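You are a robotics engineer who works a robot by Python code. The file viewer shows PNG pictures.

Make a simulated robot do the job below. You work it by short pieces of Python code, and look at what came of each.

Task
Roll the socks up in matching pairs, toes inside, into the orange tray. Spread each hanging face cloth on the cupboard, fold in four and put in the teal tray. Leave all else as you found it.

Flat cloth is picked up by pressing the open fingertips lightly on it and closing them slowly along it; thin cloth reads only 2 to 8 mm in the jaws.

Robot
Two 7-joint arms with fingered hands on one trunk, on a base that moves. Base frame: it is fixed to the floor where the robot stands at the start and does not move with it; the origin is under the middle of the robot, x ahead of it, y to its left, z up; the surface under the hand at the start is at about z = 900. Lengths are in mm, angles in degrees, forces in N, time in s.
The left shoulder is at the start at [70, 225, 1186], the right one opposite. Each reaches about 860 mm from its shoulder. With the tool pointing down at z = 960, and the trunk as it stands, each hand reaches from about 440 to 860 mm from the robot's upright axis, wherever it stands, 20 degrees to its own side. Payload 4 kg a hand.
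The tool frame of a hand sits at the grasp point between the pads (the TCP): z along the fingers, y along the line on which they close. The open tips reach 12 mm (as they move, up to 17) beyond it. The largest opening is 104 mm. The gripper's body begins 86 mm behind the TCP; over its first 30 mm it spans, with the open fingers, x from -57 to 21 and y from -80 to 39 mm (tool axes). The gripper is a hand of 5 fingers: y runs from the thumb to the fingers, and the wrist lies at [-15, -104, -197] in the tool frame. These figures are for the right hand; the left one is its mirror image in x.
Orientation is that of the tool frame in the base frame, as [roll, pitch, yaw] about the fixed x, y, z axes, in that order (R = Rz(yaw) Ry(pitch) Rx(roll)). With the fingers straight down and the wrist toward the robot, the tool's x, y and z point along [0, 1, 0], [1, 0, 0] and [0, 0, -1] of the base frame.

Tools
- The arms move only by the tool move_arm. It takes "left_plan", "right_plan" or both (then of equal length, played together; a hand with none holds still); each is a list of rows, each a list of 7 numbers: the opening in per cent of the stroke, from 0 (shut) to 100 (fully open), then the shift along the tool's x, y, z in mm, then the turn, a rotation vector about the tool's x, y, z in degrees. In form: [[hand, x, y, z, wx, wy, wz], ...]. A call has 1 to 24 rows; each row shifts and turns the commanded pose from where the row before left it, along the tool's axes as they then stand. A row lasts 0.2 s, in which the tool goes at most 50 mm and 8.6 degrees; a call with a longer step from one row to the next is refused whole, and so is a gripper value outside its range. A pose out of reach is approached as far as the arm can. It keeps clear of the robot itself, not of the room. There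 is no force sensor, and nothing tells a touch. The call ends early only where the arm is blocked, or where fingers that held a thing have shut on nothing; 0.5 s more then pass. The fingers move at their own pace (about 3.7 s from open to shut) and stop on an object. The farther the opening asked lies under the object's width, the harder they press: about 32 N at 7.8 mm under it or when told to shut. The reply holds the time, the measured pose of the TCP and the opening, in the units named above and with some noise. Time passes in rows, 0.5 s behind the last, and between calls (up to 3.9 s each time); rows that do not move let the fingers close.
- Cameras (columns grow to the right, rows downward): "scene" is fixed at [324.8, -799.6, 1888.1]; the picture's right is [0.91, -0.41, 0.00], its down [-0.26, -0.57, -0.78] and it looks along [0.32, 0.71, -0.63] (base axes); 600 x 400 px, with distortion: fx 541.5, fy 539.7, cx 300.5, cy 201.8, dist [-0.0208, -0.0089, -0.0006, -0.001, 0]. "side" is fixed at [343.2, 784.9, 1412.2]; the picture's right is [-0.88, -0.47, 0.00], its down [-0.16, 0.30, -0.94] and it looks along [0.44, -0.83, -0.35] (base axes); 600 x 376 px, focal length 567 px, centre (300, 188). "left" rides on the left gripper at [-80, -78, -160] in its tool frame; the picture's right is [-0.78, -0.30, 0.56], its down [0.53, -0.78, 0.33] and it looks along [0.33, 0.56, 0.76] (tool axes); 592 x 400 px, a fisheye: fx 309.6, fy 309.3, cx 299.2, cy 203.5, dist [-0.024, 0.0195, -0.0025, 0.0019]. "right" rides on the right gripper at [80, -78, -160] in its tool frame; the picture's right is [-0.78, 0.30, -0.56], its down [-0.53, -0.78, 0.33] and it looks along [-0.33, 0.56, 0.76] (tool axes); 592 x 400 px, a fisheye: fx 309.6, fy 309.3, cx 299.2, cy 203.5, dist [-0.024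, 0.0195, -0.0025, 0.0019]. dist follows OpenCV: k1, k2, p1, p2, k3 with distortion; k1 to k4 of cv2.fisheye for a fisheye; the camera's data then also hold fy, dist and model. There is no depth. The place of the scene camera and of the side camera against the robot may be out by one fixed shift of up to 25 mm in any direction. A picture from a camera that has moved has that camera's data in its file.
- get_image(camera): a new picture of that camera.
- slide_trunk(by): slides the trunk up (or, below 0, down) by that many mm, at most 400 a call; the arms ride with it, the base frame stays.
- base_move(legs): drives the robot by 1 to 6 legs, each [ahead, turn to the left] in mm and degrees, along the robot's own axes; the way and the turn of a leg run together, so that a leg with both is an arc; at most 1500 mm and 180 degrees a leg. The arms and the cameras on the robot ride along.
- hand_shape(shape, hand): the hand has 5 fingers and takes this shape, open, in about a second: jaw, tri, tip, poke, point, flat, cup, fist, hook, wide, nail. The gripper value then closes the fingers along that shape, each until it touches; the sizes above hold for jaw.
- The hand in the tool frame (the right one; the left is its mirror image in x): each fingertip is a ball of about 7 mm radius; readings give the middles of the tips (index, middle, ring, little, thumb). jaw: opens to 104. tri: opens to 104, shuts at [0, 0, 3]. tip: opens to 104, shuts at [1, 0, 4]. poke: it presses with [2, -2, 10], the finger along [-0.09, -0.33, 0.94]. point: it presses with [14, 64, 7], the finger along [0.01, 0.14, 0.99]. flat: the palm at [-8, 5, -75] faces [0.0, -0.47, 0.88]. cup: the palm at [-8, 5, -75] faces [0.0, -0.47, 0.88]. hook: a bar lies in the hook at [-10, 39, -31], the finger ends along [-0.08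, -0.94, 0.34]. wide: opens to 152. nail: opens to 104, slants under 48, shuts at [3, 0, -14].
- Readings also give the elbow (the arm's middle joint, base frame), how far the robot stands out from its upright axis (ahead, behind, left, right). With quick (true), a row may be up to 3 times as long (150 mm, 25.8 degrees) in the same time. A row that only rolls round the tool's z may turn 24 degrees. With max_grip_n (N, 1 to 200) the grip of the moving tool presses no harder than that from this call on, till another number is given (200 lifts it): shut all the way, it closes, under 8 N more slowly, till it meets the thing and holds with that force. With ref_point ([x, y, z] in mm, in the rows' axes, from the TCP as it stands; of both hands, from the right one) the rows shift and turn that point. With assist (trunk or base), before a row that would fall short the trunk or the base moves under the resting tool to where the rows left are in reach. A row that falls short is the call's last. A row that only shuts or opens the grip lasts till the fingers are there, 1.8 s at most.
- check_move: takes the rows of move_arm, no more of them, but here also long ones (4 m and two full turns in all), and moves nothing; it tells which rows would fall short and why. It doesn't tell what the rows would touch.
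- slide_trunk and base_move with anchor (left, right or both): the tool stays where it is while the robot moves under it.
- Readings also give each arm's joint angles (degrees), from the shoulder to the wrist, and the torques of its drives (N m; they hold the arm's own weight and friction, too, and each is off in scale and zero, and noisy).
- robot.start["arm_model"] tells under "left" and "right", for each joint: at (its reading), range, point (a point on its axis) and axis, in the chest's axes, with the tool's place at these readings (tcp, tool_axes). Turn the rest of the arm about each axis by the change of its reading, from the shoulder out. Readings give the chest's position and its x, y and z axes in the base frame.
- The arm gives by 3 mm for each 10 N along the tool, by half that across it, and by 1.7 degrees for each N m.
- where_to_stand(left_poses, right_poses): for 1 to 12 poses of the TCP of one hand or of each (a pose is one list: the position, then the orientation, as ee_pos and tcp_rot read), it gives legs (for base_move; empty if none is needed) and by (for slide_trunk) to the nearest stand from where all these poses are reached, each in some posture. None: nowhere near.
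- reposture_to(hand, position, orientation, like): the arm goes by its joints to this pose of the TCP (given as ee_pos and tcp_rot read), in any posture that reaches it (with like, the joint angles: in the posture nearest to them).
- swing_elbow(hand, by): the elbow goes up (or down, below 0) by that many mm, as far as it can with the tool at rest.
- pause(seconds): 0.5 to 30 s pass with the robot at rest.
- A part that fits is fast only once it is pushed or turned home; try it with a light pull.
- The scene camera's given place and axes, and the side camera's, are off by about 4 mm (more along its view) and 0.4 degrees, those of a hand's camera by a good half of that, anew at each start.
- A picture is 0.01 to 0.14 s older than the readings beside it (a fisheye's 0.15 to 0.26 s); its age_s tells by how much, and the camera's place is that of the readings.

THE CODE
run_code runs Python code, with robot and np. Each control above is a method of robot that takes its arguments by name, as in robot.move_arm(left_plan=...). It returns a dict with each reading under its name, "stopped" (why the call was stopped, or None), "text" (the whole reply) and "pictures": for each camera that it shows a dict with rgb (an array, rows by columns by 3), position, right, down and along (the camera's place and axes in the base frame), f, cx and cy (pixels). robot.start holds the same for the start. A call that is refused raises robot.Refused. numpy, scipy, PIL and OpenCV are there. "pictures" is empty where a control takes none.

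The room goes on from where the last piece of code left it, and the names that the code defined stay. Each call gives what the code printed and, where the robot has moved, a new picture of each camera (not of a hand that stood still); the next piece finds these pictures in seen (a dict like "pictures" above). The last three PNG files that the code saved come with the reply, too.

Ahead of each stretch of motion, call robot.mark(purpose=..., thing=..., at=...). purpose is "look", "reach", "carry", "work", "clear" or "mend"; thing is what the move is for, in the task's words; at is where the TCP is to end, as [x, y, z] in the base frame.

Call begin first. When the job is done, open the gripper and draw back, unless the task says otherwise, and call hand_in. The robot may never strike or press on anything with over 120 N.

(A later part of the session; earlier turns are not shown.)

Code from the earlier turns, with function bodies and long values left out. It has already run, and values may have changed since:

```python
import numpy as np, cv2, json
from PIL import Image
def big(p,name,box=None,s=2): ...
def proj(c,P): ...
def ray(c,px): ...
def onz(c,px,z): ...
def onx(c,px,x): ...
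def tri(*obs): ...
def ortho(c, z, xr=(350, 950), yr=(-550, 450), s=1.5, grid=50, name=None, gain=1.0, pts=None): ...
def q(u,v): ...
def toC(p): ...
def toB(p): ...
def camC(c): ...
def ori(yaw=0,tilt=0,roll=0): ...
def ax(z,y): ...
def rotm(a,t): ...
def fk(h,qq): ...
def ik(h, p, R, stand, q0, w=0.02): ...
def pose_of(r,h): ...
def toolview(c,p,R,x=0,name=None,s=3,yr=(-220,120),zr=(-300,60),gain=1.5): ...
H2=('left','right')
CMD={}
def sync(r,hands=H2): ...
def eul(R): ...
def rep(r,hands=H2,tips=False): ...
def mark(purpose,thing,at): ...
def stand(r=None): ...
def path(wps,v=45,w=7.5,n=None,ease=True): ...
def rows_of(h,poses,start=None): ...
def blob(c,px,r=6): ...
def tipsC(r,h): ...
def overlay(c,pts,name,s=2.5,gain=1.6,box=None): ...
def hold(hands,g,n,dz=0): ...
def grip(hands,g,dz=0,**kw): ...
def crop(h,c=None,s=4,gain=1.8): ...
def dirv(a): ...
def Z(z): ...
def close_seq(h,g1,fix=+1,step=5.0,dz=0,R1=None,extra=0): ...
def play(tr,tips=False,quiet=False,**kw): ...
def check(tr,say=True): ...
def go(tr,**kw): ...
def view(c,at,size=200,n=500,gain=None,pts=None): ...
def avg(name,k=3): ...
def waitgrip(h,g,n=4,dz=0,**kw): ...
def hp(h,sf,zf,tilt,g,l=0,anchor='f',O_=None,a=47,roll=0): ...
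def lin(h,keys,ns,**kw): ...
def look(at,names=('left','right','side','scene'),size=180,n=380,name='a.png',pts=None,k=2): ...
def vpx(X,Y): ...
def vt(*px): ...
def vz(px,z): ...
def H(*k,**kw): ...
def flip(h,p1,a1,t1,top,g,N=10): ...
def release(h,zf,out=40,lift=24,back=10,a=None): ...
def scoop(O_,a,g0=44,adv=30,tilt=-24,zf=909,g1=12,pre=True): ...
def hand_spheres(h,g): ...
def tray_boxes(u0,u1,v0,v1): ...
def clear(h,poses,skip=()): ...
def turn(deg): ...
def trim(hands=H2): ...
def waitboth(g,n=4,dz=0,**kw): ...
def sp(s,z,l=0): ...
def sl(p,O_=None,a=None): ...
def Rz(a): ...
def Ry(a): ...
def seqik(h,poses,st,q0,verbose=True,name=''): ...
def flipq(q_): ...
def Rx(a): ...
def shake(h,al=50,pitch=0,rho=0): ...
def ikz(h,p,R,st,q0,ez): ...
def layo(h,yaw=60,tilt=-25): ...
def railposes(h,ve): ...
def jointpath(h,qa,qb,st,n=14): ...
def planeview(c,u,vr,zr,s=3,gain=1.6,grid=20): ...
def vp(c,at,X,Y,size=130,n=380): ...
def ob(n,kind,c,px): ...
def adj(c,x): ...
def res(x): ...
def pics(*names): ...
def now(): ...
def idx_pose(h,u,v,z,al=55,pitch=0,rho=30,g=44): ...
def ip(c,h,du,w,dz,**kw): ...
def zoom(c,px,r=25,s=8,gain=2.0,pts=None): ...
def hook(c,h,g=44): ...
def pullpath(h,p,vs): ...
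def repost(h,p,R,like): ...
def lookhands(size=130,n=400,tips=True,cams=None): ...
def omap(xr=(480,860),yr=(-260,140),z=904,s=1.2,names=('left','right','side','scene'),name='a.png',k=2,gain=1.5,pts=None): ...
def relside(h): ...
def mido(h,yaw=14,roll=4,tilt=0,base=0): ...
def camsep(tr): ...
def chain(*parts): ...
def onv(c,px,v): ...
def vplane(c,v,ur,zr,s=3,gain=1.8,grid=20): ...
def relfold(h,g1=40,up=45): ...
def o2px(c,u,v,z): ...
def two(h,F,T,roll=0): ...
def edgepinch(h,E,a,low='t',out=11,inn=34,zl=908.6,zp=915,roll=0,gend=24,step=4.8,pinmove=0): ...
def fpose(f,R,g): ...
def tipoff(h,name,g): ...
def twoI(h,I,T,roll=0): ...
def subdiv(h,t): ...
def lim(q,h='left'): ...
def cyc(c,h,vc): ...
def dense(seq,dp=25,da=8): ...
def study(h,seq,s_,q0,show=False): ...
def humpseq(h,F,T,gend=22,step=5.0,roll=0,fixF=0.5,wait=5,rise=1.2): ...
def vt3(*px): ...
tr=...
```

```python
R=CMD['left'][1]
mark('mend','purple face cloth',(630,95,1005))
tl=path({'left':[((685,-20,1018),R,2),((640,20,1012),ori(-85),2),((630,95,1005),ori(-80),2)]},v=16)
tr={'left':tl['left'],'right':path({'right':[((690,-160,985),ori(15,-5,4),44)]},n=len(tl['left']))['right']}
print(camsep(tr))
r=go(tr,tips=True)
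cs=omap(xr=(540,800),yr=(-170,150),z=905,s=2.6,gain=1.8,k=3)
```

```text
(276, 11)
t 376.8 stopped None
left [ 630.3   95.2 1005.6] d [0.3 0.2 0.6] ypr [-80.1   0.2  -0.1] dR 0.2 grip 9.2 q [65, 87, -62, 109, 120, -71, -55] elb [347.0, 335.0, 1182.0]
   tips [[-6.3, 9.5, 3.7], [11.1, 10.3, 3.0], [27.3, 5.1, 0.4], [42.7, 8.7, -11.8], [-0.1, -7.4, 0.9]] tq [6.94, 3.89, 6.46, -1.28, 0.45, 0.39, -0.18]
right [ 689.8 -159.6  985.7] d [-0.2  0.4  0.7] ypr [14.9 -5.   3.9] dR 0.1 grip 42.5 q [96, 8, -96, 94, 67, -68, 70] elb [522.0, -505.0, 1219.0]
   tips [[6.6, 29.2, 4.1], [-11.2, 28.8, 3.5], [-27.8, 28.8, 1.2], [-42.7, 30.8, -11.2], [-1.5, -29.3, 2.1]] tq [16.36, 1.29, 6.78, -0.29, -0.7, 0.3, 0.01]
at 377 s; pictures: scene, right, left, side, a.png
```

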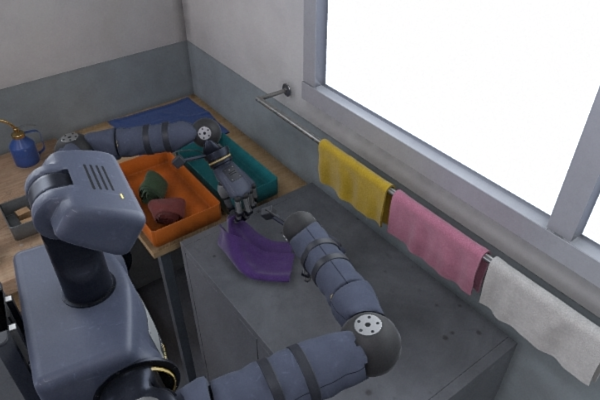

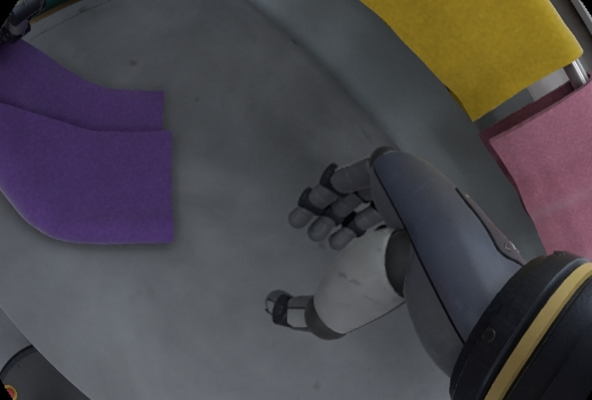

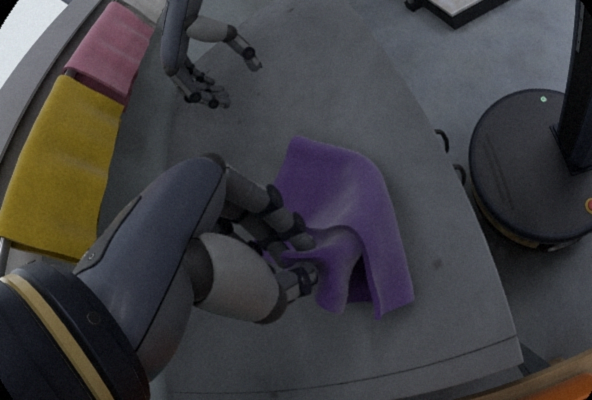

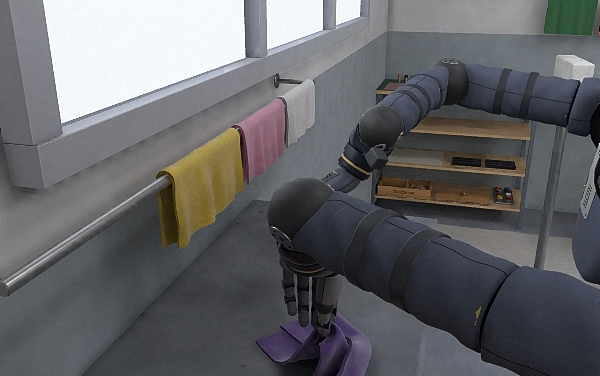

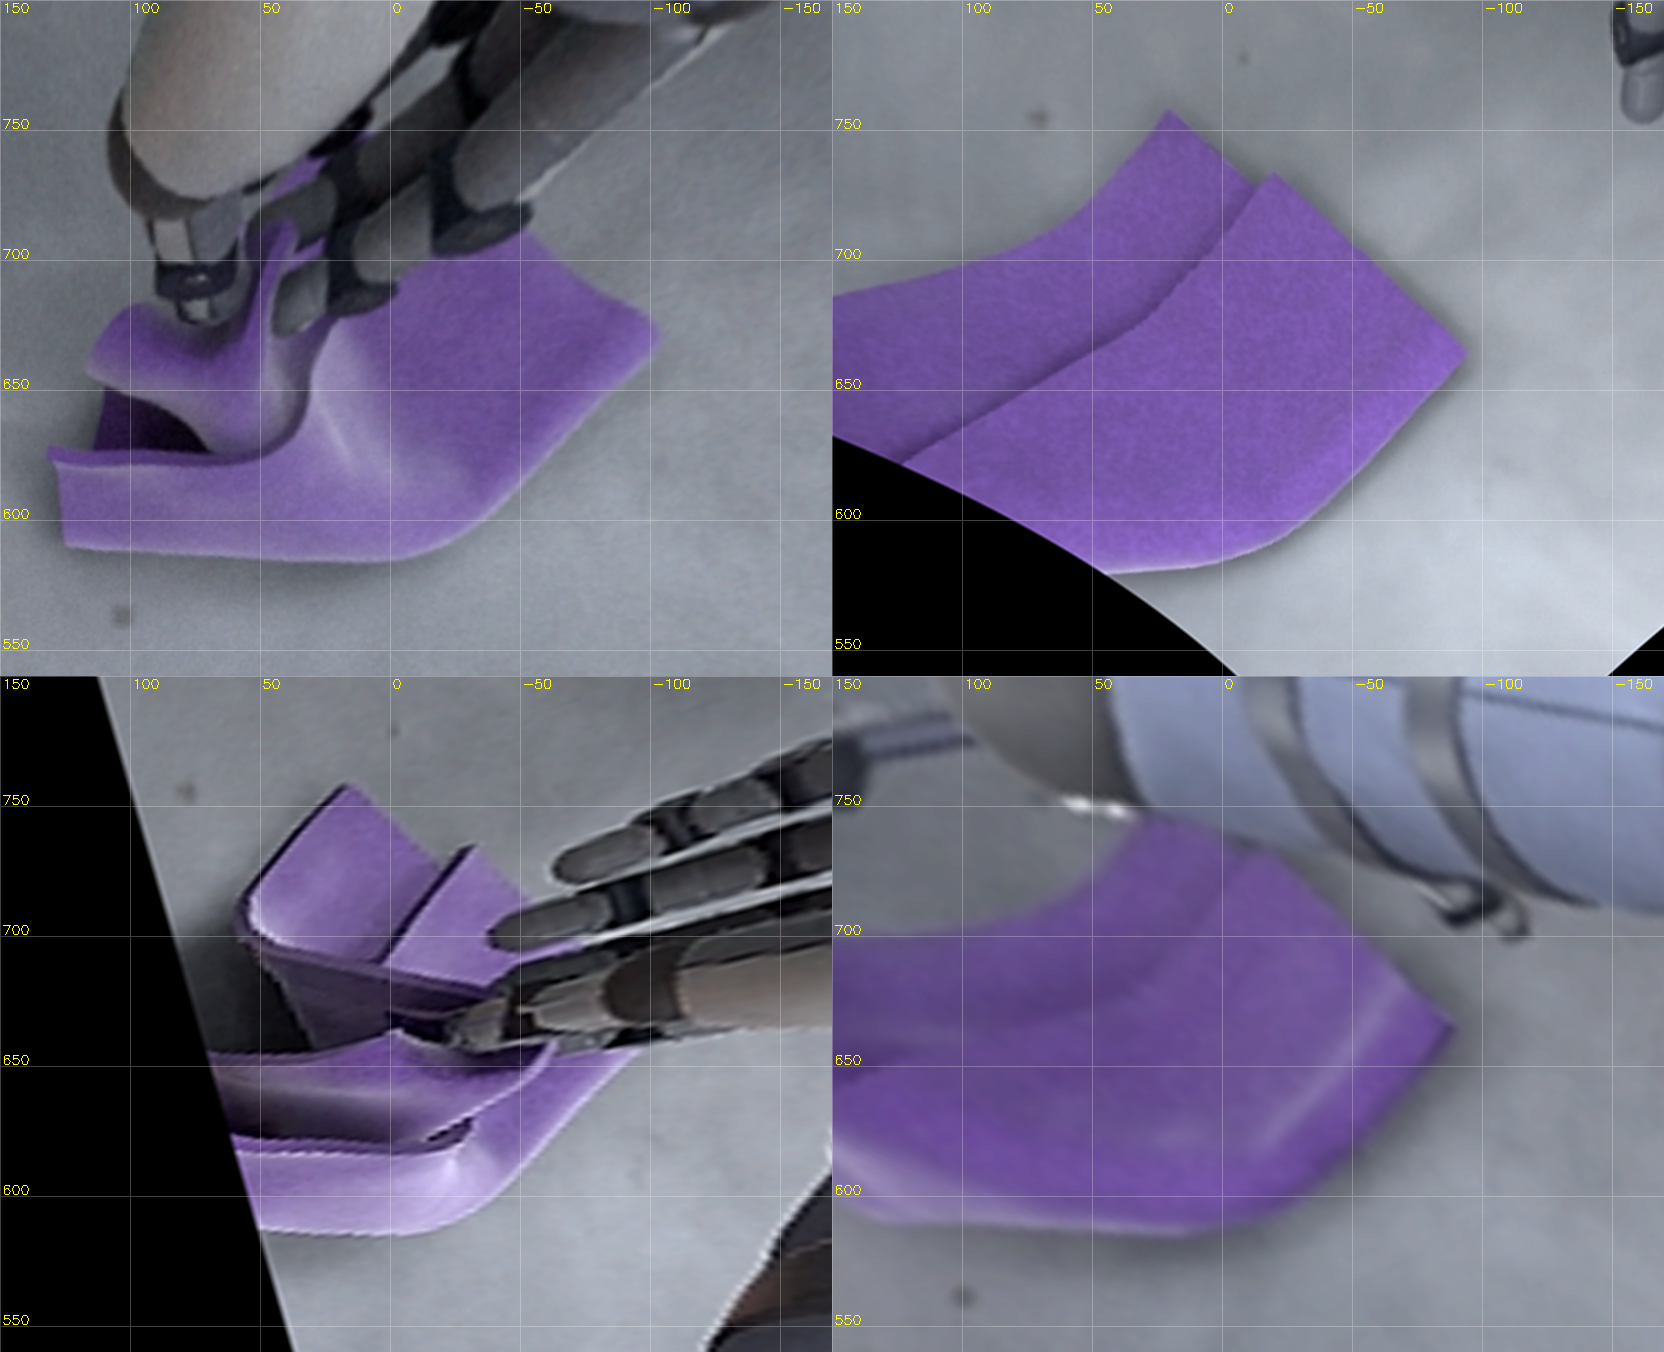

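```python
EPr=edgepinch('right',(742.7,31.9),-120,low='f',out=11,inn=36,zl=908.5,zp=909.3,roll=3,gend=21)
print([(a[0].round(1).tolist(),eul(a[1]).round().tolist(),round(a[2])) for a in [EPr[1]]+EPr[2]])
mark('mend','purple face cloth',EPr[2][-1][0])
t1=path({'right':[(EPr[0][0]+np.array([0,-25,25]),EPr[0][1],EPr[0][2]),EPr[0],EPr[1]],'left':[((630,98,1003),ori(-80,-16),2)]*3},v=[28,16,8])
t2={'right':EPr[2]+[(EPr[2][-1][0]+Z(.25*i),EPr[2][-1][1],2) for i in range(1,6)]};t2['left']=[t1['left'][-1]]*len(t2['right'])
tr={h:t1[h]+t2[h] for h in H2};print(camsep(tr))
r=go(tr,tips=True,max_grip_n=8)
cs,row=look((725,10,925),('left','right','side','scene'),size=180,n=480)
```

```text
[([736.7, 21.2, 911.9], [60.0, 1.0, 3.0], 32), ([735.6, 19.3, 911.9], [60.0, 1.0, 3.0], 28), ([734.6, 17.4, 911.9], [60.0, 1.0, 3.0], 24), ([733.5, 15.5, 911.9], [60.0, 1.0, 3.0], 19), ([732.4, 13.6, 911.9], [60.0, 1.0, 3.0], 15), ([731.3, 11.7, 912.0], [60.0, 2.0, 3.0], 11), ([730.2, 9.8, 912.0], [60.0, 2.0, 3.0], 6)]
(174, 11)
28 rows: right hand would fall short: row 10, 11, 12, 13, 14, 15, 16 (row 10: the arm would meet the robot's body; short by 7.0 mm and 0.0 degrees; another posture of the arm reaches the last pose; with assist the robot looks for a place from which the rows are in reach)
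Traceback (most recent call last):
  File "code130", line 8, in <module>
    r=go(tr,tips=True,max_grip_n=8)
  File "code25", line 22, in go
    assert check(tr,False),'not in reach'
           ~~~~~^^^^^^^^^^
AssertionError: not in reach
at 377 s; pictures: scene, side
```

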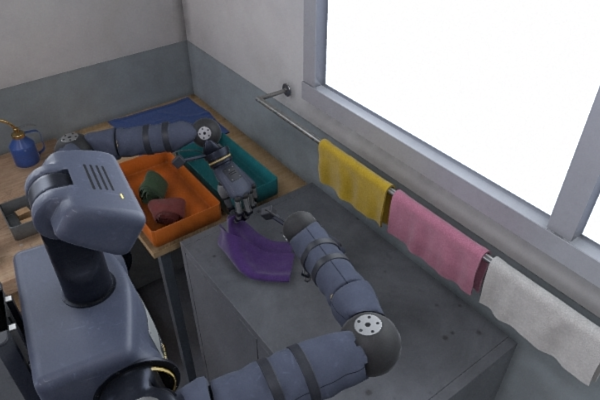

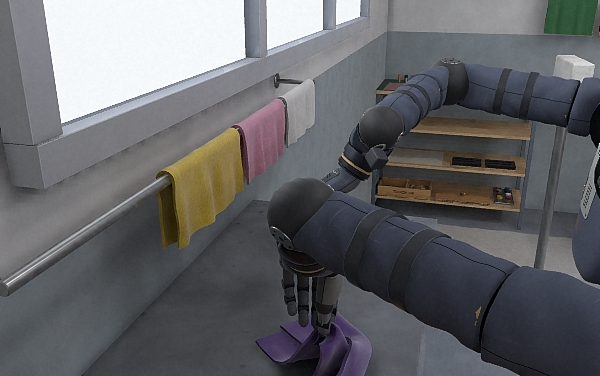

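```python
def plan_br(a,roll):
    pin=np.array([724.7,0.7,0]);E=pin-37*dirv(a)
    EPr=edgepinch('right',E,a,low='f',out=11,inn=37,zl=908.5,zp=909.3,roll=roll,gend=21)
    t1=path({'right':[(EPr[0][0]+np.array([0,-25,25]),EPr[0][1],EPr[0][2]),EPr[0],EPr[1]],'left':[((630,98,1003),ori(-80,-16),2)]*3},v=[28,16,8])
    t2={'right':EPr[2]+[(EPr[2][-1][0]+Z(.25*i),EPr[2][-1][1],2) for i in range(1,6)]};t2['left']=[t1['left'][-1]]*len(t2['right'])
    return {h:t1[h]+t2[h] for h in H2}
for a,roll in [(-112,3),(-105,3),(-105,6),(-112,6),(-120,7)]:
    print(a,roll,check(plan_br(a,roll)))
```

```text
30 rows: right hand would fall short: row 11, 12, 13, 14, 15, 16, 17, 18 (row 11: the arm would meet the robot's body; short by 20.0 mm and 0.0 degrees; another posture of the arm reaches the last pose; with assist the robot looks for a place from which the rows are in reach)
-112 3 False
32 rows: right hand would fall short: row 11, 12, 13, 14, 15, 16, 17, 18, 19, 20, 21, 22, 23, 24 (row 11: the arm would meet the robot's body; short by 10.0 mm and 0.0 degrees; the last pose is in reach with the trunk moved by -50.0 mm; with assist the robot looks for a place from which the rows are in reach)
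-105 3 False
32 rows: right hand would fall short: row 10, 11, 12, 13, 14, 15, 16, 17, 18, 19, 20, 21, 22, 23, 24 (row 10: the arm would meet the robot's body; short by 6.0 mm and 0.0 degrees; no clear posture reaches the last pose from here; it does with the base 100.0 mm ahead and 0.0 to the left; it does with the tool turned by [10.0, -11.0, -1.0] degrees about the base axes; with assist the robot looks for a place from which the rows are in reach)
-105 6 False
30 rows: right hand would fall short: row 10, 11, 12, 13, 14, 15, 16, 17, 18, 19 (row 10: the arm would meet the robot's body; short by 3.0 mm and 0.0 degrees; another posture of the arm reaches the last pose; with assist the robot looks for a place from which the rows are in reach)
-112 6 False
28 rows: right hand would fall short: row 10, 11, 12, 13, 14, 15, 16, 17 (row 10: the arm would meet the robot's body; short by 12.0 mm and 0.0 degrees; another posture of the arm reaches the last pose; with assist the robot looks for a place from which the rows are in reach)
-120 7 False
at 377 s; pictures: scene, side
```

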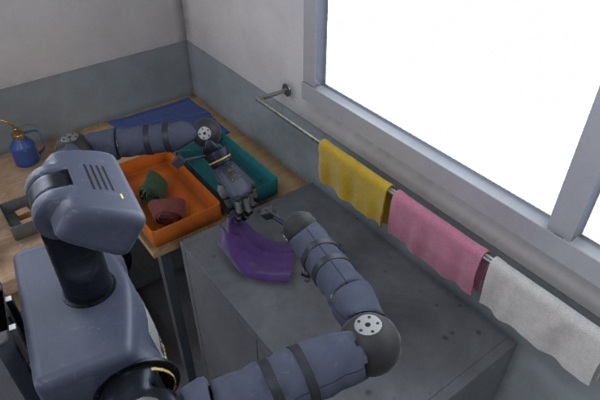

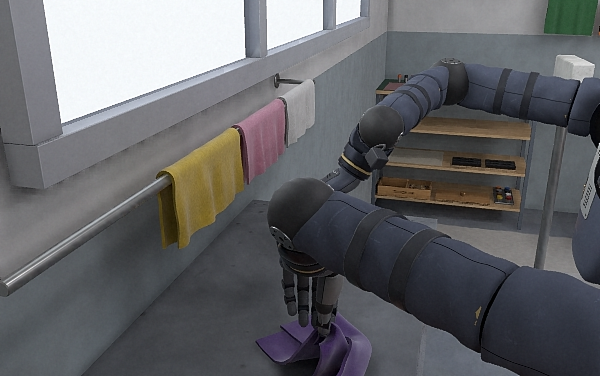

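```python
for a,roll in [(-128,3),(-134,3),(-140,4)]:
    tr=plan_br(a,roll);print(a,roll,check(tr),camsep(tr))
```

```text
25 rows: right hand would fall short: row 11, 12, 13 (row 11: the arm would meet the robot's body; short by 7.0 mm and 0.0 degrees; another posture of the arm reaches the last pose; with assist the robot looks for a place from which the rows are in reach)
-128 3 False (165, 8)
23 rows: right hand would fall short: row 10, 11 (row 10: the arm would meet the robot's body; short by 5.0 mm and 0.0 degrees; another posture of the arm reaches the last pose; with assist the robot looks for a place from which the rows are in reach)
-134 3 False (158, 7)
23 rows: every row is in reach
-140 4 True (155, 7)
at 377 s; pictures: scene, side
```

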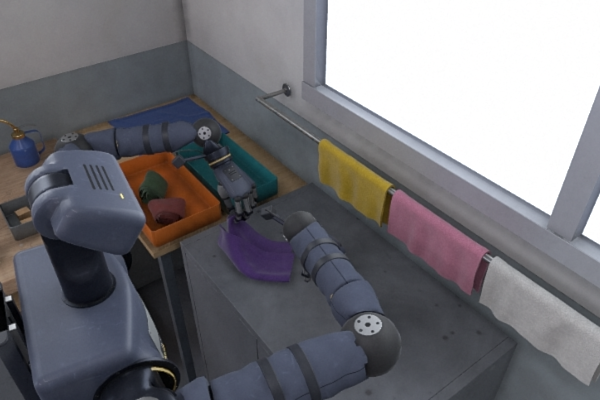

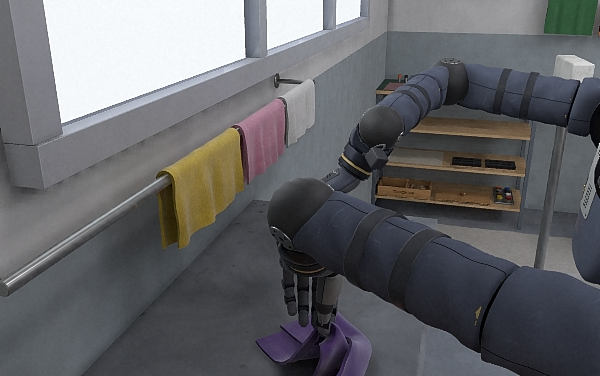

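```python
def plan_br(a,roll,pin):
    pin=np.array(pin);E=pin-37*dirv(a)
    EPr=edgepinch('right',E,a,low='f',out=11,inn=37,zl=908.5,zp=909.3,roll=roll,gend=21)
    t1=path({'right':[(EPr[0][0]+np.array([0,-25,25]),EPr[0][1],EPr[0][2]),EPr[0],EPr[1]],'left':[((630,102,1002),ori(-80,-20),2)]*3},v=[28,16,8])
    t2={'right':EPr[2]+[(EPr[2][-1][0]+Z(.25*i),EPr[2][-1][1],2) for i in range(1,6)]};t2['left']=[t1['left'][-1]]*len(t2['right'])
    return {h:t1[h]+t2[h] for h in H2}
for a in (-140,-143,-146):
    tr=plan_br(a,4,(719,8,0))
    if check(tr): break
r=go(tr,tips=True,max_grip_n=8)
cs,row=look((725,10,925),('left','right','side','scene'),size=180,n=480)
```

```text
23 rows: right hand would fall short: row 9, 10, 11 (row 9: the arm would meet the robot's body; short by 4.0 mm and 0.0 degrees; another posture of the arm reaches the last pose; with assist the robot looks for a place from which the rows are in reach)
23 rows: right hand would fall short: row 9, 10, 11 (row 9: the arm would meet the robot's body; short by 6.0 mm and 0.0 degrees; another posture of the arm reaches the last pose; with assist the robot looks for a place from which the rows are in reach)
23 rows: right hand would fall short: row 9, 10, 11 (row 9: the arm would meet the robot's body; short by 7.0 mm and 0.0 degrees; another posture of the arm reaches the last pose; with assist the robot looks for a place from which the rows are in reach)
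23 rows: right hand would fall short: row 9, 10, 11 (row 9: the arm would meet the robot's body; short by 7.0 mm and 0.0 degrees; another posture of the arm reaches the last pose; with assist the robot looks for a place from which the rows are in reach)
Traceback (most recent call last):
  File "code133", line 11, in <module>
    r=go(tr,tips=True,max_grip_n=8)
  File "code25", line 22, in go
    assert check(tr,False),'not in reach'
           ~~~~~^^^^^^^^^^
AssertionError: not in reach
at 377 s; pictures: scene, side
```

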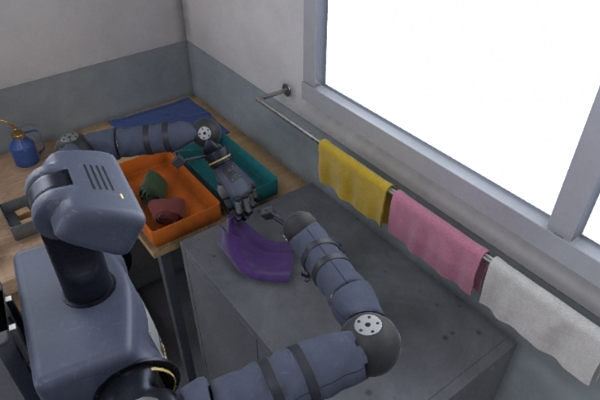

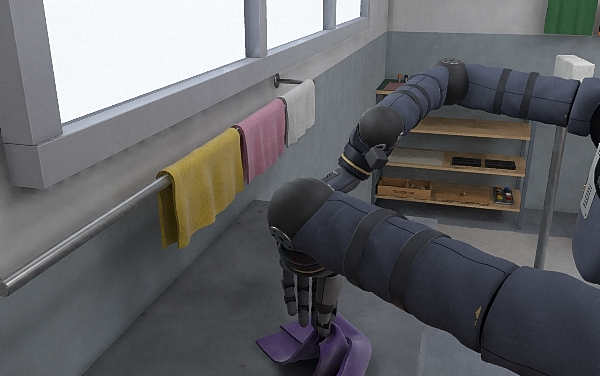

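```python
r=robot.base_move(legs=[[0,6.]],anchor='left');sync(r,('right',));rep(r);trim(('left',));print(np.round(stand(),1))
c=avg('right',3)
tr=plan_br(-132,3,(720.5,5.5,0))
Image.fromarray(ortho(c,905,(660,800),(-70,90),5,50,None,1.8,[(720.5,5.5),np.array([720.5,5.5,0])-48*dirv(-132)])).save('b.png')
r=go(tr,tips=True,max_grip_n=8)
cs,row=look((725,10,925),('left','right','side','scene'),size=180,n=480)
```

```text
t 378.8 stopped None
left [ 630.8   94.4 1005.7] d [ 0.8 -0.6  0.7] ypr [-80.1  -0.1  -0. ] dR 0.1 grip 9.2 q [67, 76, -60, 105, 115, -75, -52] elb [352.0, 335.0, 1158.0]
right [ 682.8 -105.9  984.9] d [0. 0. 0.] ypr [20.8 -5.   3.8] dR 0.0 grip 42.5 q [96, 8, -96, 94, 67, -68, 70] elb [553.0, -467.0, 1217.0]
[ 165.2 -197.4   -2.3 1187.1]
t 384.3 stopped None
left [ 630.2  101.4 1002.3] d [ 0.2 -0.6  0.3] ypr [-80.1 -20.1   0. ] dR 0.1 grip 8.5 q [74, 67, -64, 107, 98, -89, -38] elb [397.0, 316.0, 1157.0]
   tips [[-6.4, 10.4, 2.9], [11.1, 10.3, 3.0], [27.3, 5.1, 0.4], [41.8, 8.6, -12.1], [0.3, -8.5, 1.6]] tq [11.39, 1.8, 5.98, -0.89, 0.12, 0.23, -0.21]
right [727.5  13.1 912.9] d [-0.2 -0.2 -0.3] ypr [48.1  1.9  3.3] dR 0.3 grip 10.4 q [81, -8, -93, 63, 68, -48, 29] elb [548.0, -370.0, 1137.0]
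   tips [[5.3, 10.8, 2.8], [-10.4, 9.1, 2.8], [-28.5, 6.6, 1.1], [-42.5, 9.7, -12.0], [-0.3, -6.4, 0.7]] tq [17.37, -0.56, 5.57, 0.94, -0.35, 0.45, -0.03]
at 384 s; pictures: scene, right, left, side, b.png, a.png
```

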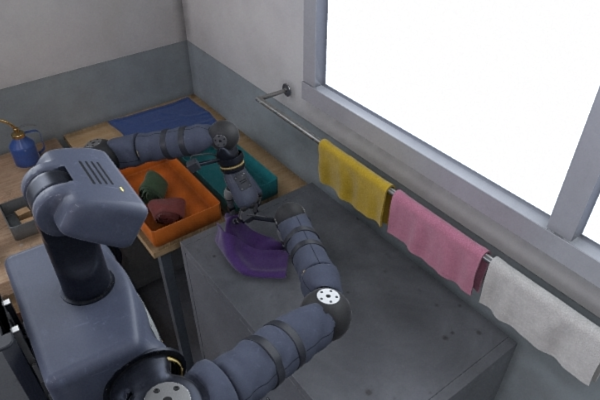

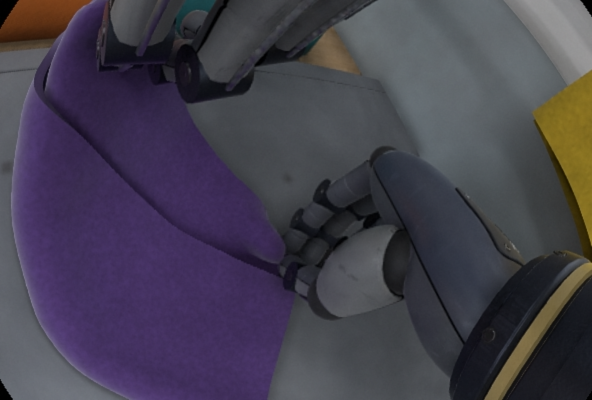

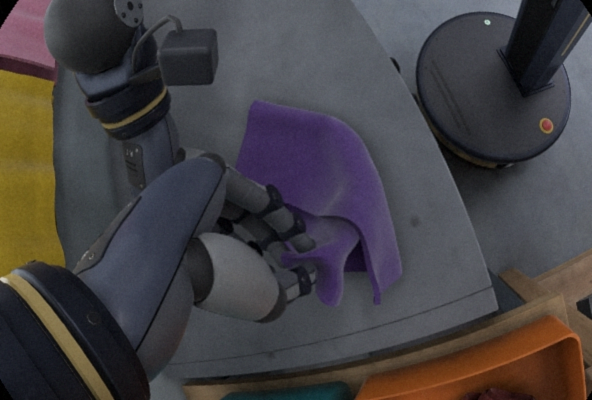

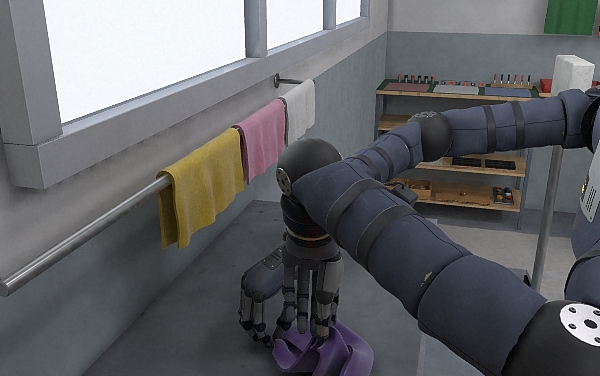

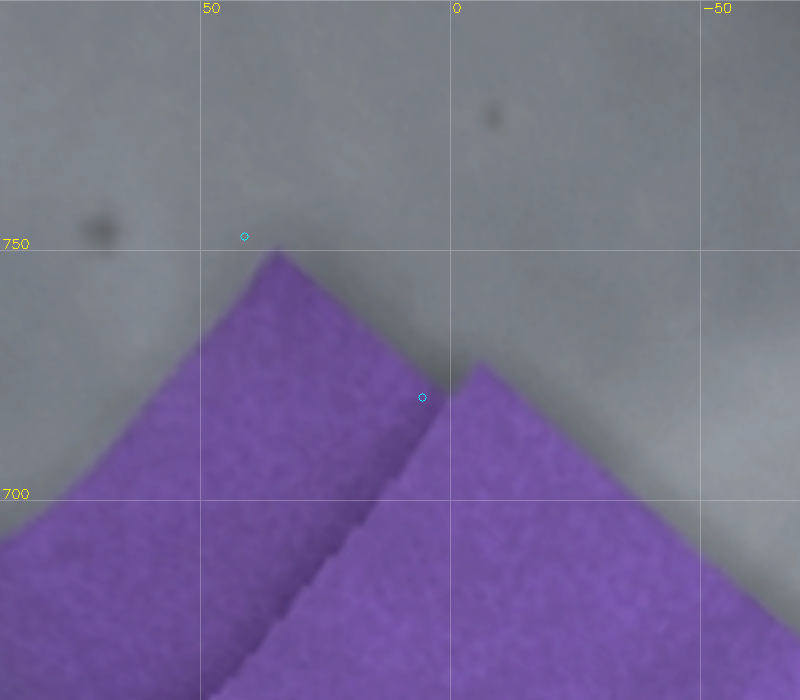

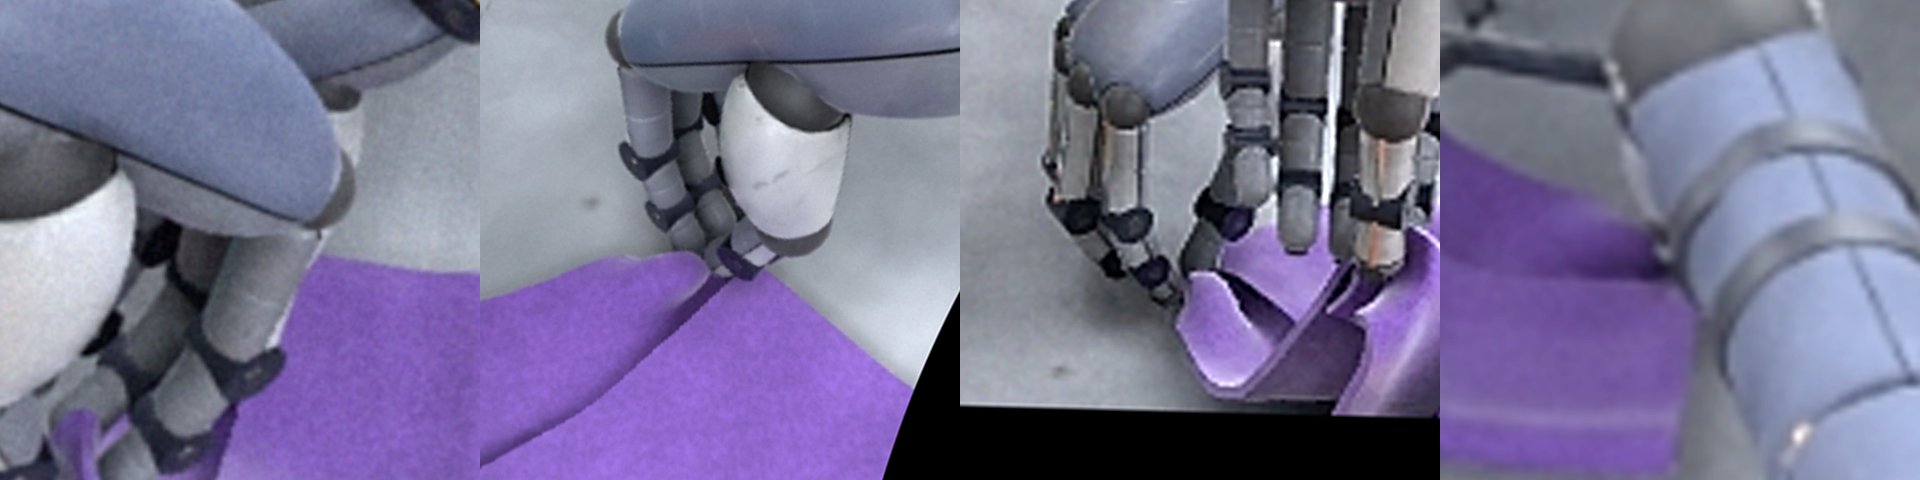

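```python
p,R,g=CMD['right']
t=[(p+Z(z)+np.array([1,1,0])*i,ori(48+2*i,2,3),gg) for i,(z,gg) in enumerate([(1,10),(5,16),(12,22),(22,28),(30,34),(34,34)])]
r=go({'right':t})
cs={m:avg(m,3) for m in ('right','side')}
Image.fromarray(np.hstack([ortho(cs[m],905,(660,800),(-60,100),5,50,None,1.8) for m in cs])).save('b.png')
```

```text
t 386.2 stopped None
right [733.1  17.6 947.1] d [ 0.3 -0.7 -0.1] ypr [57.8  2.2  3.1] dR 0.3 grip 33.3 q [82, -10, -88, 58, 79, -50, 10] elb [548.0, -365.0, 1146.0]
at 386 s; pictures: scene, right, side, b.png
```

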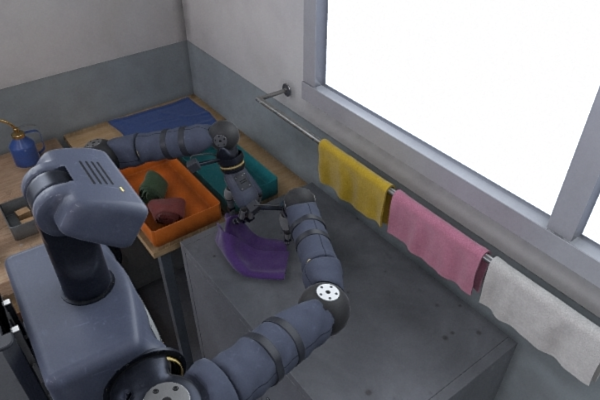

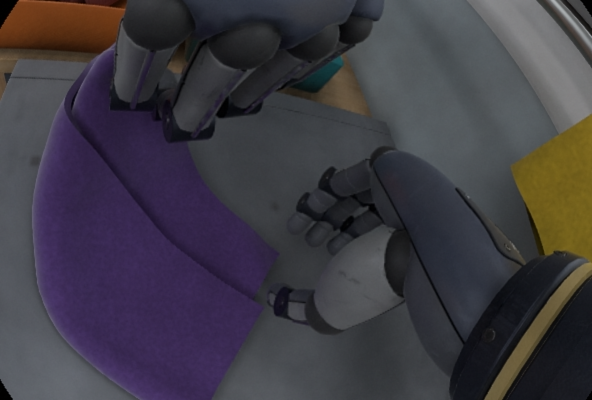

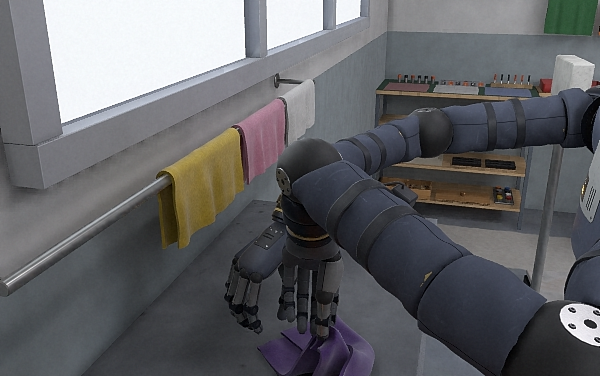

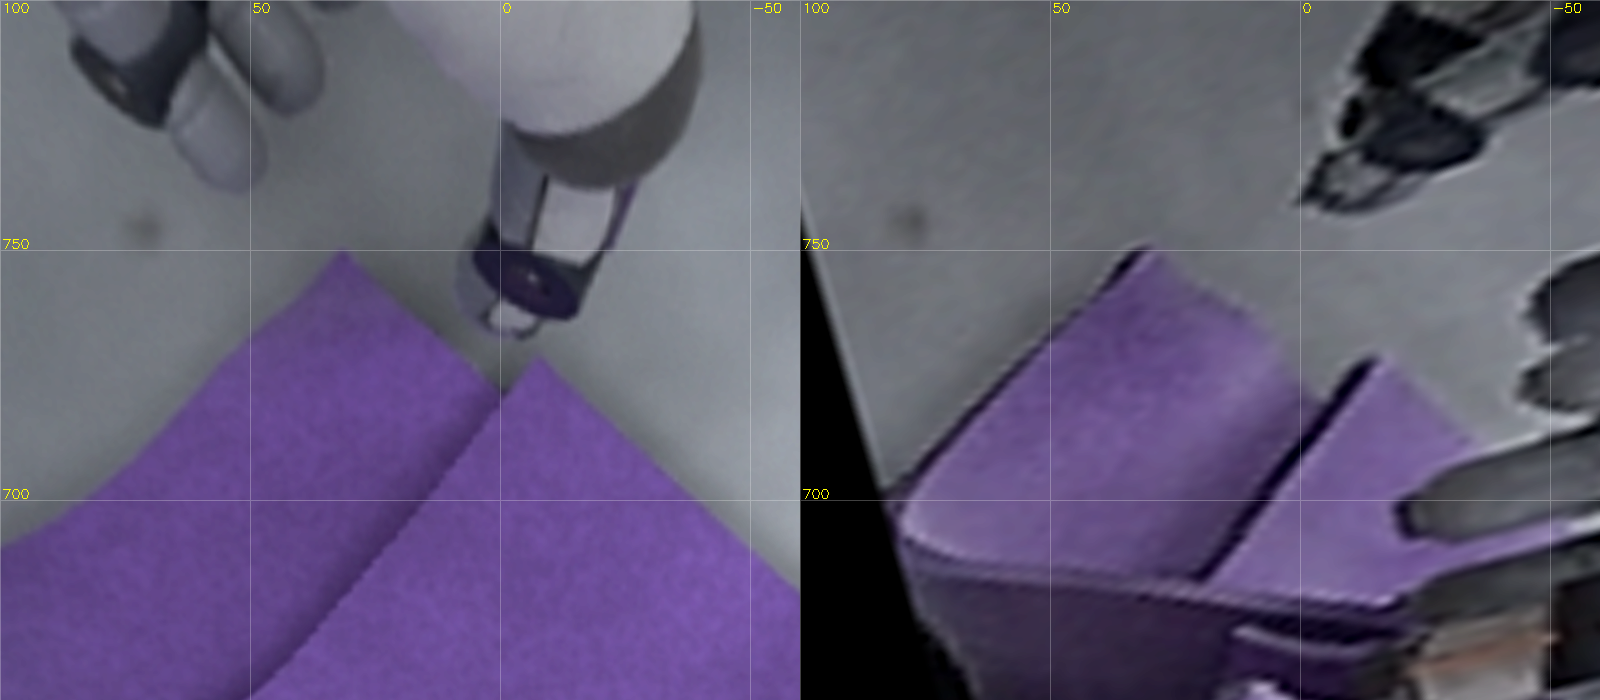

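```python
a=-122;pin=np.array([711,19.5,0]);E=pin-38*dirv(a)
EPr=edgepinch('right',E,a,low='f',out=11,inn=38,zl=908.5,zp=909.3,roll=3,gend=21)
t1=path({'right':[(EPr[1][0]+Z(14),EPr[1][1],EPr[1][2]),EPr[1]]},v=[14,8])['right']
t2=EPr[2]+[(EPr[2][-1][0]+Z(.25*i),EPr[2][-1][1],2) for i in range(1,6)]
r=go({'right':t1+t2},tips=True,max_grip_n=8)
cs,row=look((720,30,925),('right','side','scene'),size=180,n=480)
```

```text
t 390.1 stopped None
right [716.9  28.6 913. ] d [ 0.1  0.1 -0.2] ypr [57.9  1.9  3. ] dR 0.1 grip 8.9 q [80, -11, -91, 59, 76, -47, 13] elb [545.0, -357.0, 1132.0]
   tips [[6.1, 10.9, 2.9], [-11.7, 8.8, 2.4], [-27.9, 5.6, 1.3], [-42.1, 8.0, -11.6], [1.5, -7.3, 2.4]] tq [16.0, -1.05, 4.94, 0.97, -0.15, 0.55, -0.08]
at 390 s; pictures: scene, right, side, a.png
```

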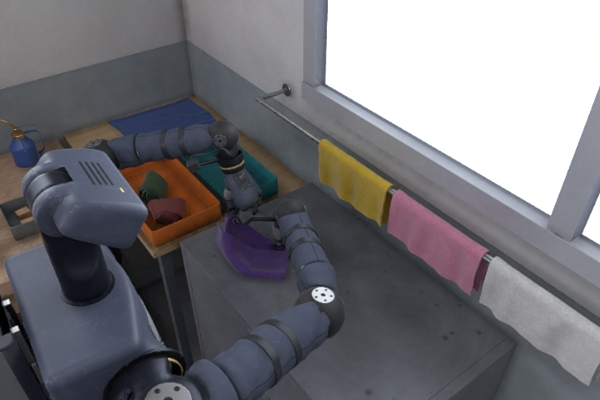

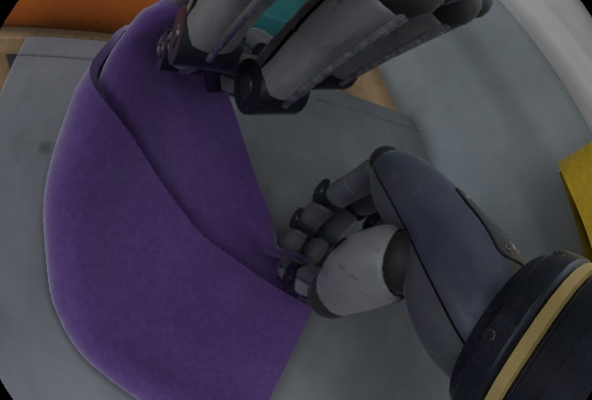

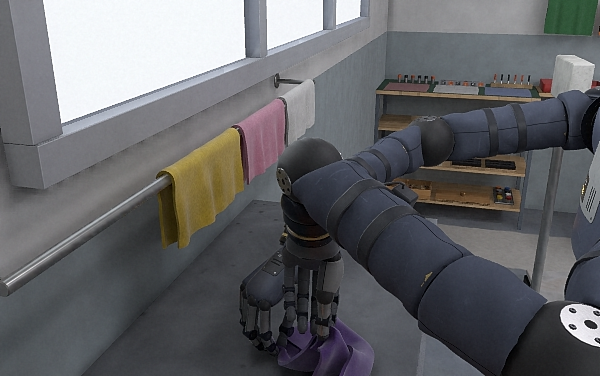

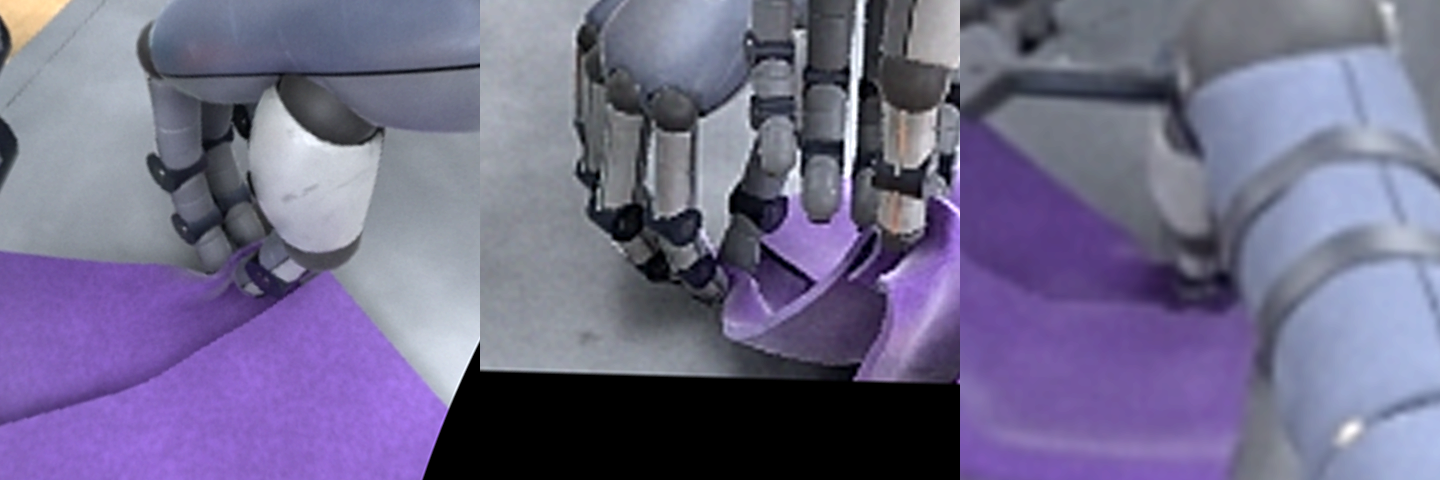

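```python
p,R,g=CMD['right'];pl,Rl,_=CMD['left']
mark('mend','purple face cloth',(640,-100,1075))
tr=path({'right':[(p+Z(1),R,2),(p+Z(7),R,2),((695,-18,965),ori(42,0,4),2),((655,-70,1030),ori(15,0,4),2),((630,-100,1075),ori(2,0,3),2)],
         'left':[(pl,Rl,2),(pl,Rl,2),((632,98,1012),ori(-82,-18),2),((632,78,1045),ori(-88,-12),2),((630,58,1075),ori(-90,-10),2)]},v=[.6,4,14,16,16],w=6)
print([round(np.linalg.norm(a[0]-b[0])) for a,b in zip(tr['left'],tr['right'])],camsep(tr))
r=go(tr,tips=True)
cs,row=look((625,-20,985),('left','right','side','scene'),size=320,n=480)
```

```text
[144, 144, 142, 139, 137, 136, 137, 139, 141, 142, 144, 145, 147, 149, 151, 154, 156, 157, 158] (138, 18)
t 394.3 stopped None
right [ 630.5  -99.7 1073.7] d [ 0.5  0.3 -1.3] ypr [ 1.8 -0.   3.2] dR 0.3 grip 6.3 q [101, 4, -86, 103, 65, -93, 95] elb [549.0, -439.0, 1254.0]
   tips [[5.8, 8.5, 3.2], [-10.9, 9.2, 4.4], [-28.5, 5.3, 0.8], [-42.0, 6.0, -12.7], [-2.6, -8.1, 2.5]] tq [15.42, 2.19, 6.7, -0.78, -0.69, -0.3, -0.1]
left [ 630.1   57.2 1075.2] d [ 0.1 -0.8  0.2] ypr [-90.3 -10.1  -0.2] dR 0.4 grip 8.5 q [79, 63, -58, 104, 110, -94, -43] elb [422.0, 303.0, 1166.0]
   tips [[-6.5, 10.4, 4.2], [11.1, 10.3, 3.0], [27.3, 5.1, 0.4], [41.8, 8.6, -12.1], [-0.2, -6.7, 1.1]] tq [12.03, 1.79, 6.23, -2.04, 0.3, 0.19, -0.2]
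at 395 s; pictures: scene, right, left, side, a.png
```

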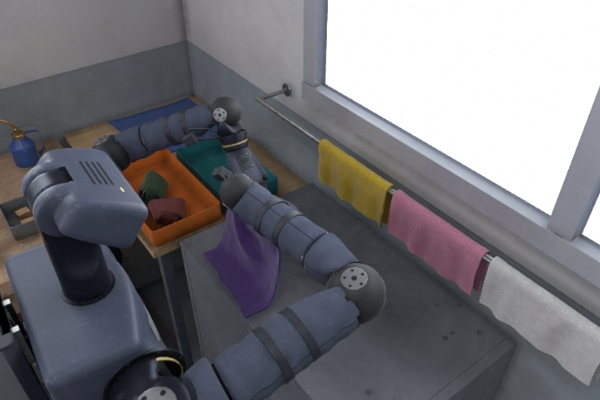

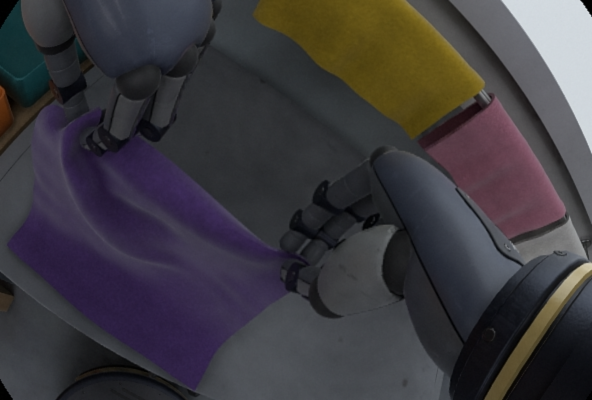

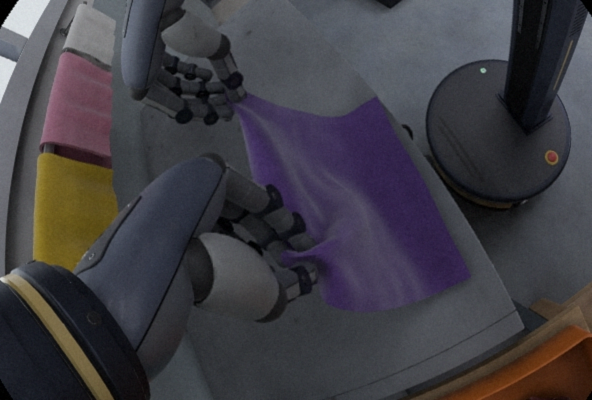

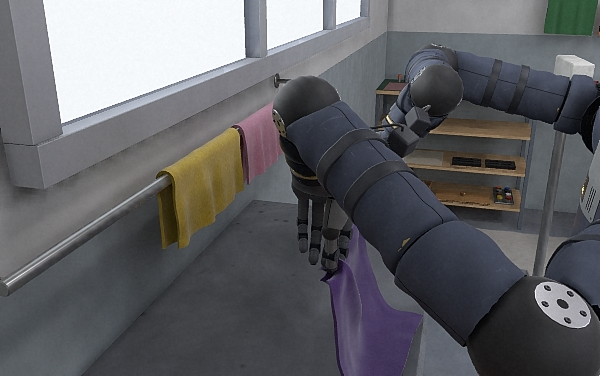

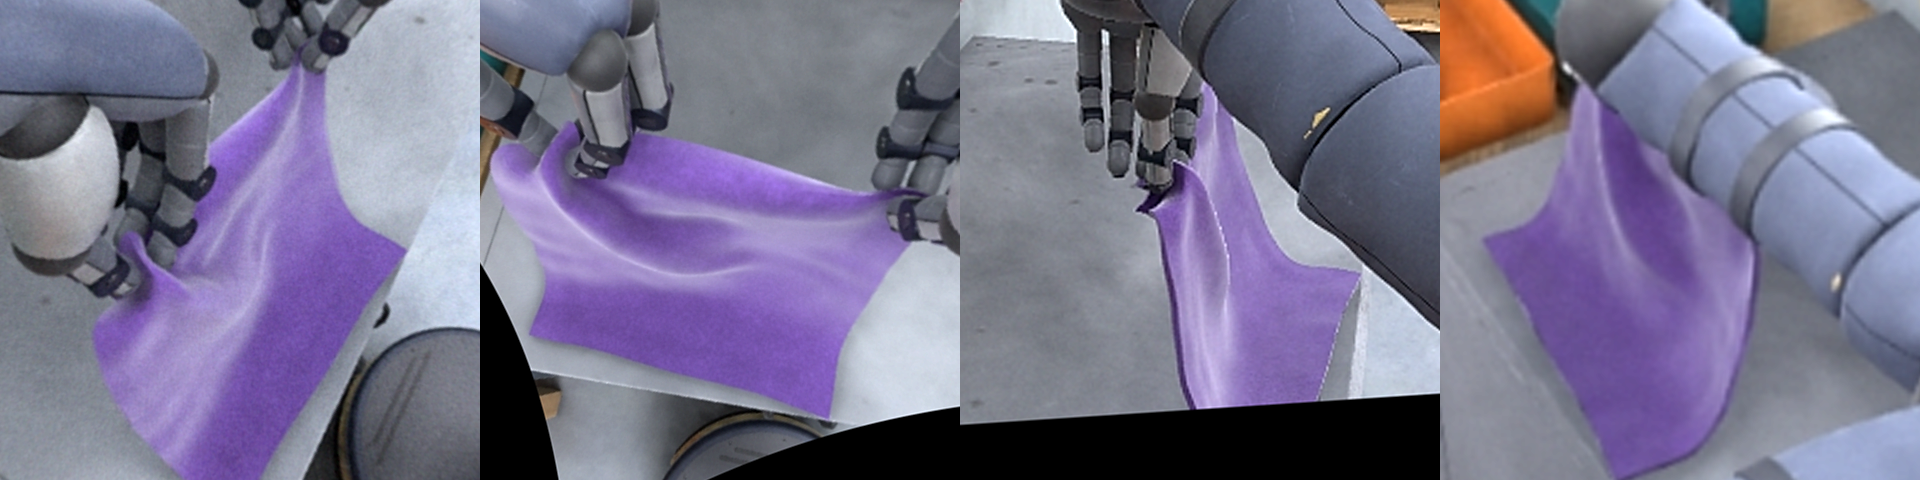

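```python
trim()
mark('mend','purple face cloth',(782,10,916))
Rl=ori(-90,-4);Rr=ori(2,-4,3)
tr=path({'left':[((668,30,1068),ori(-90,-8),2),((722,13,1005),Rl,2),((762,10,945),Rl,2),((782,10,917),ori(-90,0),2)],
         'right':[((655,-128,1066),Rr,2),((702,-146,1003),Rr,2),((742,-150,943),Rr,2),((762,-150,917),ori(2,0,3),2)]},v=[16,20,20,10])
print(camsep(tr),{h:clear(h,tr[h]) for h in H2})
r=go(tr,tips=True)
cs=omap(xr=(500,830),yr=(-220,120),z=905,s=2.2,gain=1.8,k=2)
```

```text
(139, 0) {'left': {'cup': (4.5, 15, 0)}, 'right': {'cup': (3.9, 15, 5)}}
t 399.0 stopped None
left [782.    9.7 917. ] d [ 0.  -0.3 -0. ] ypr [-90.1  -0.5   0.1] dR 0.5 grip 8.5 q [69, 40, -64, 64, 104, -80, -70] elb [503.0, 212.0, 1101.0]
   tips [[-6.5, 10.4, 4.2], [11.0, 11.8, 3.6], [27.3, 5.1, 0.4], [41.8, 8.6, -12.1], [-0.2, -6.7, 1.1]] tq [16.55, 2.49, 5.14, 1.16, 0.33, 0.25, -0.14]
right [ 762.5 -149.9  917.3] d [0.5 0.1 0.3] ypr [ 2.1 -0.   3.3] dR 0.3 grip 5.5 q [86, 8, -97, 84, 50, -70, 82] elb [553.0, -468.0, 1159.0]
   tips [[6.1, 8.9, 4.1], [-10.8, 8.1, 4.3], [-29.0, 4.2, 0.4], [-42.0, 6.0, -12.7], [-0.4, -7.6, 2.2]] tq [17.55, 0.52, 6.28, 0.34, -0.75, -0.12, -0.05]
at 399 s; pictures: scene, right, left, side, a.png
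```

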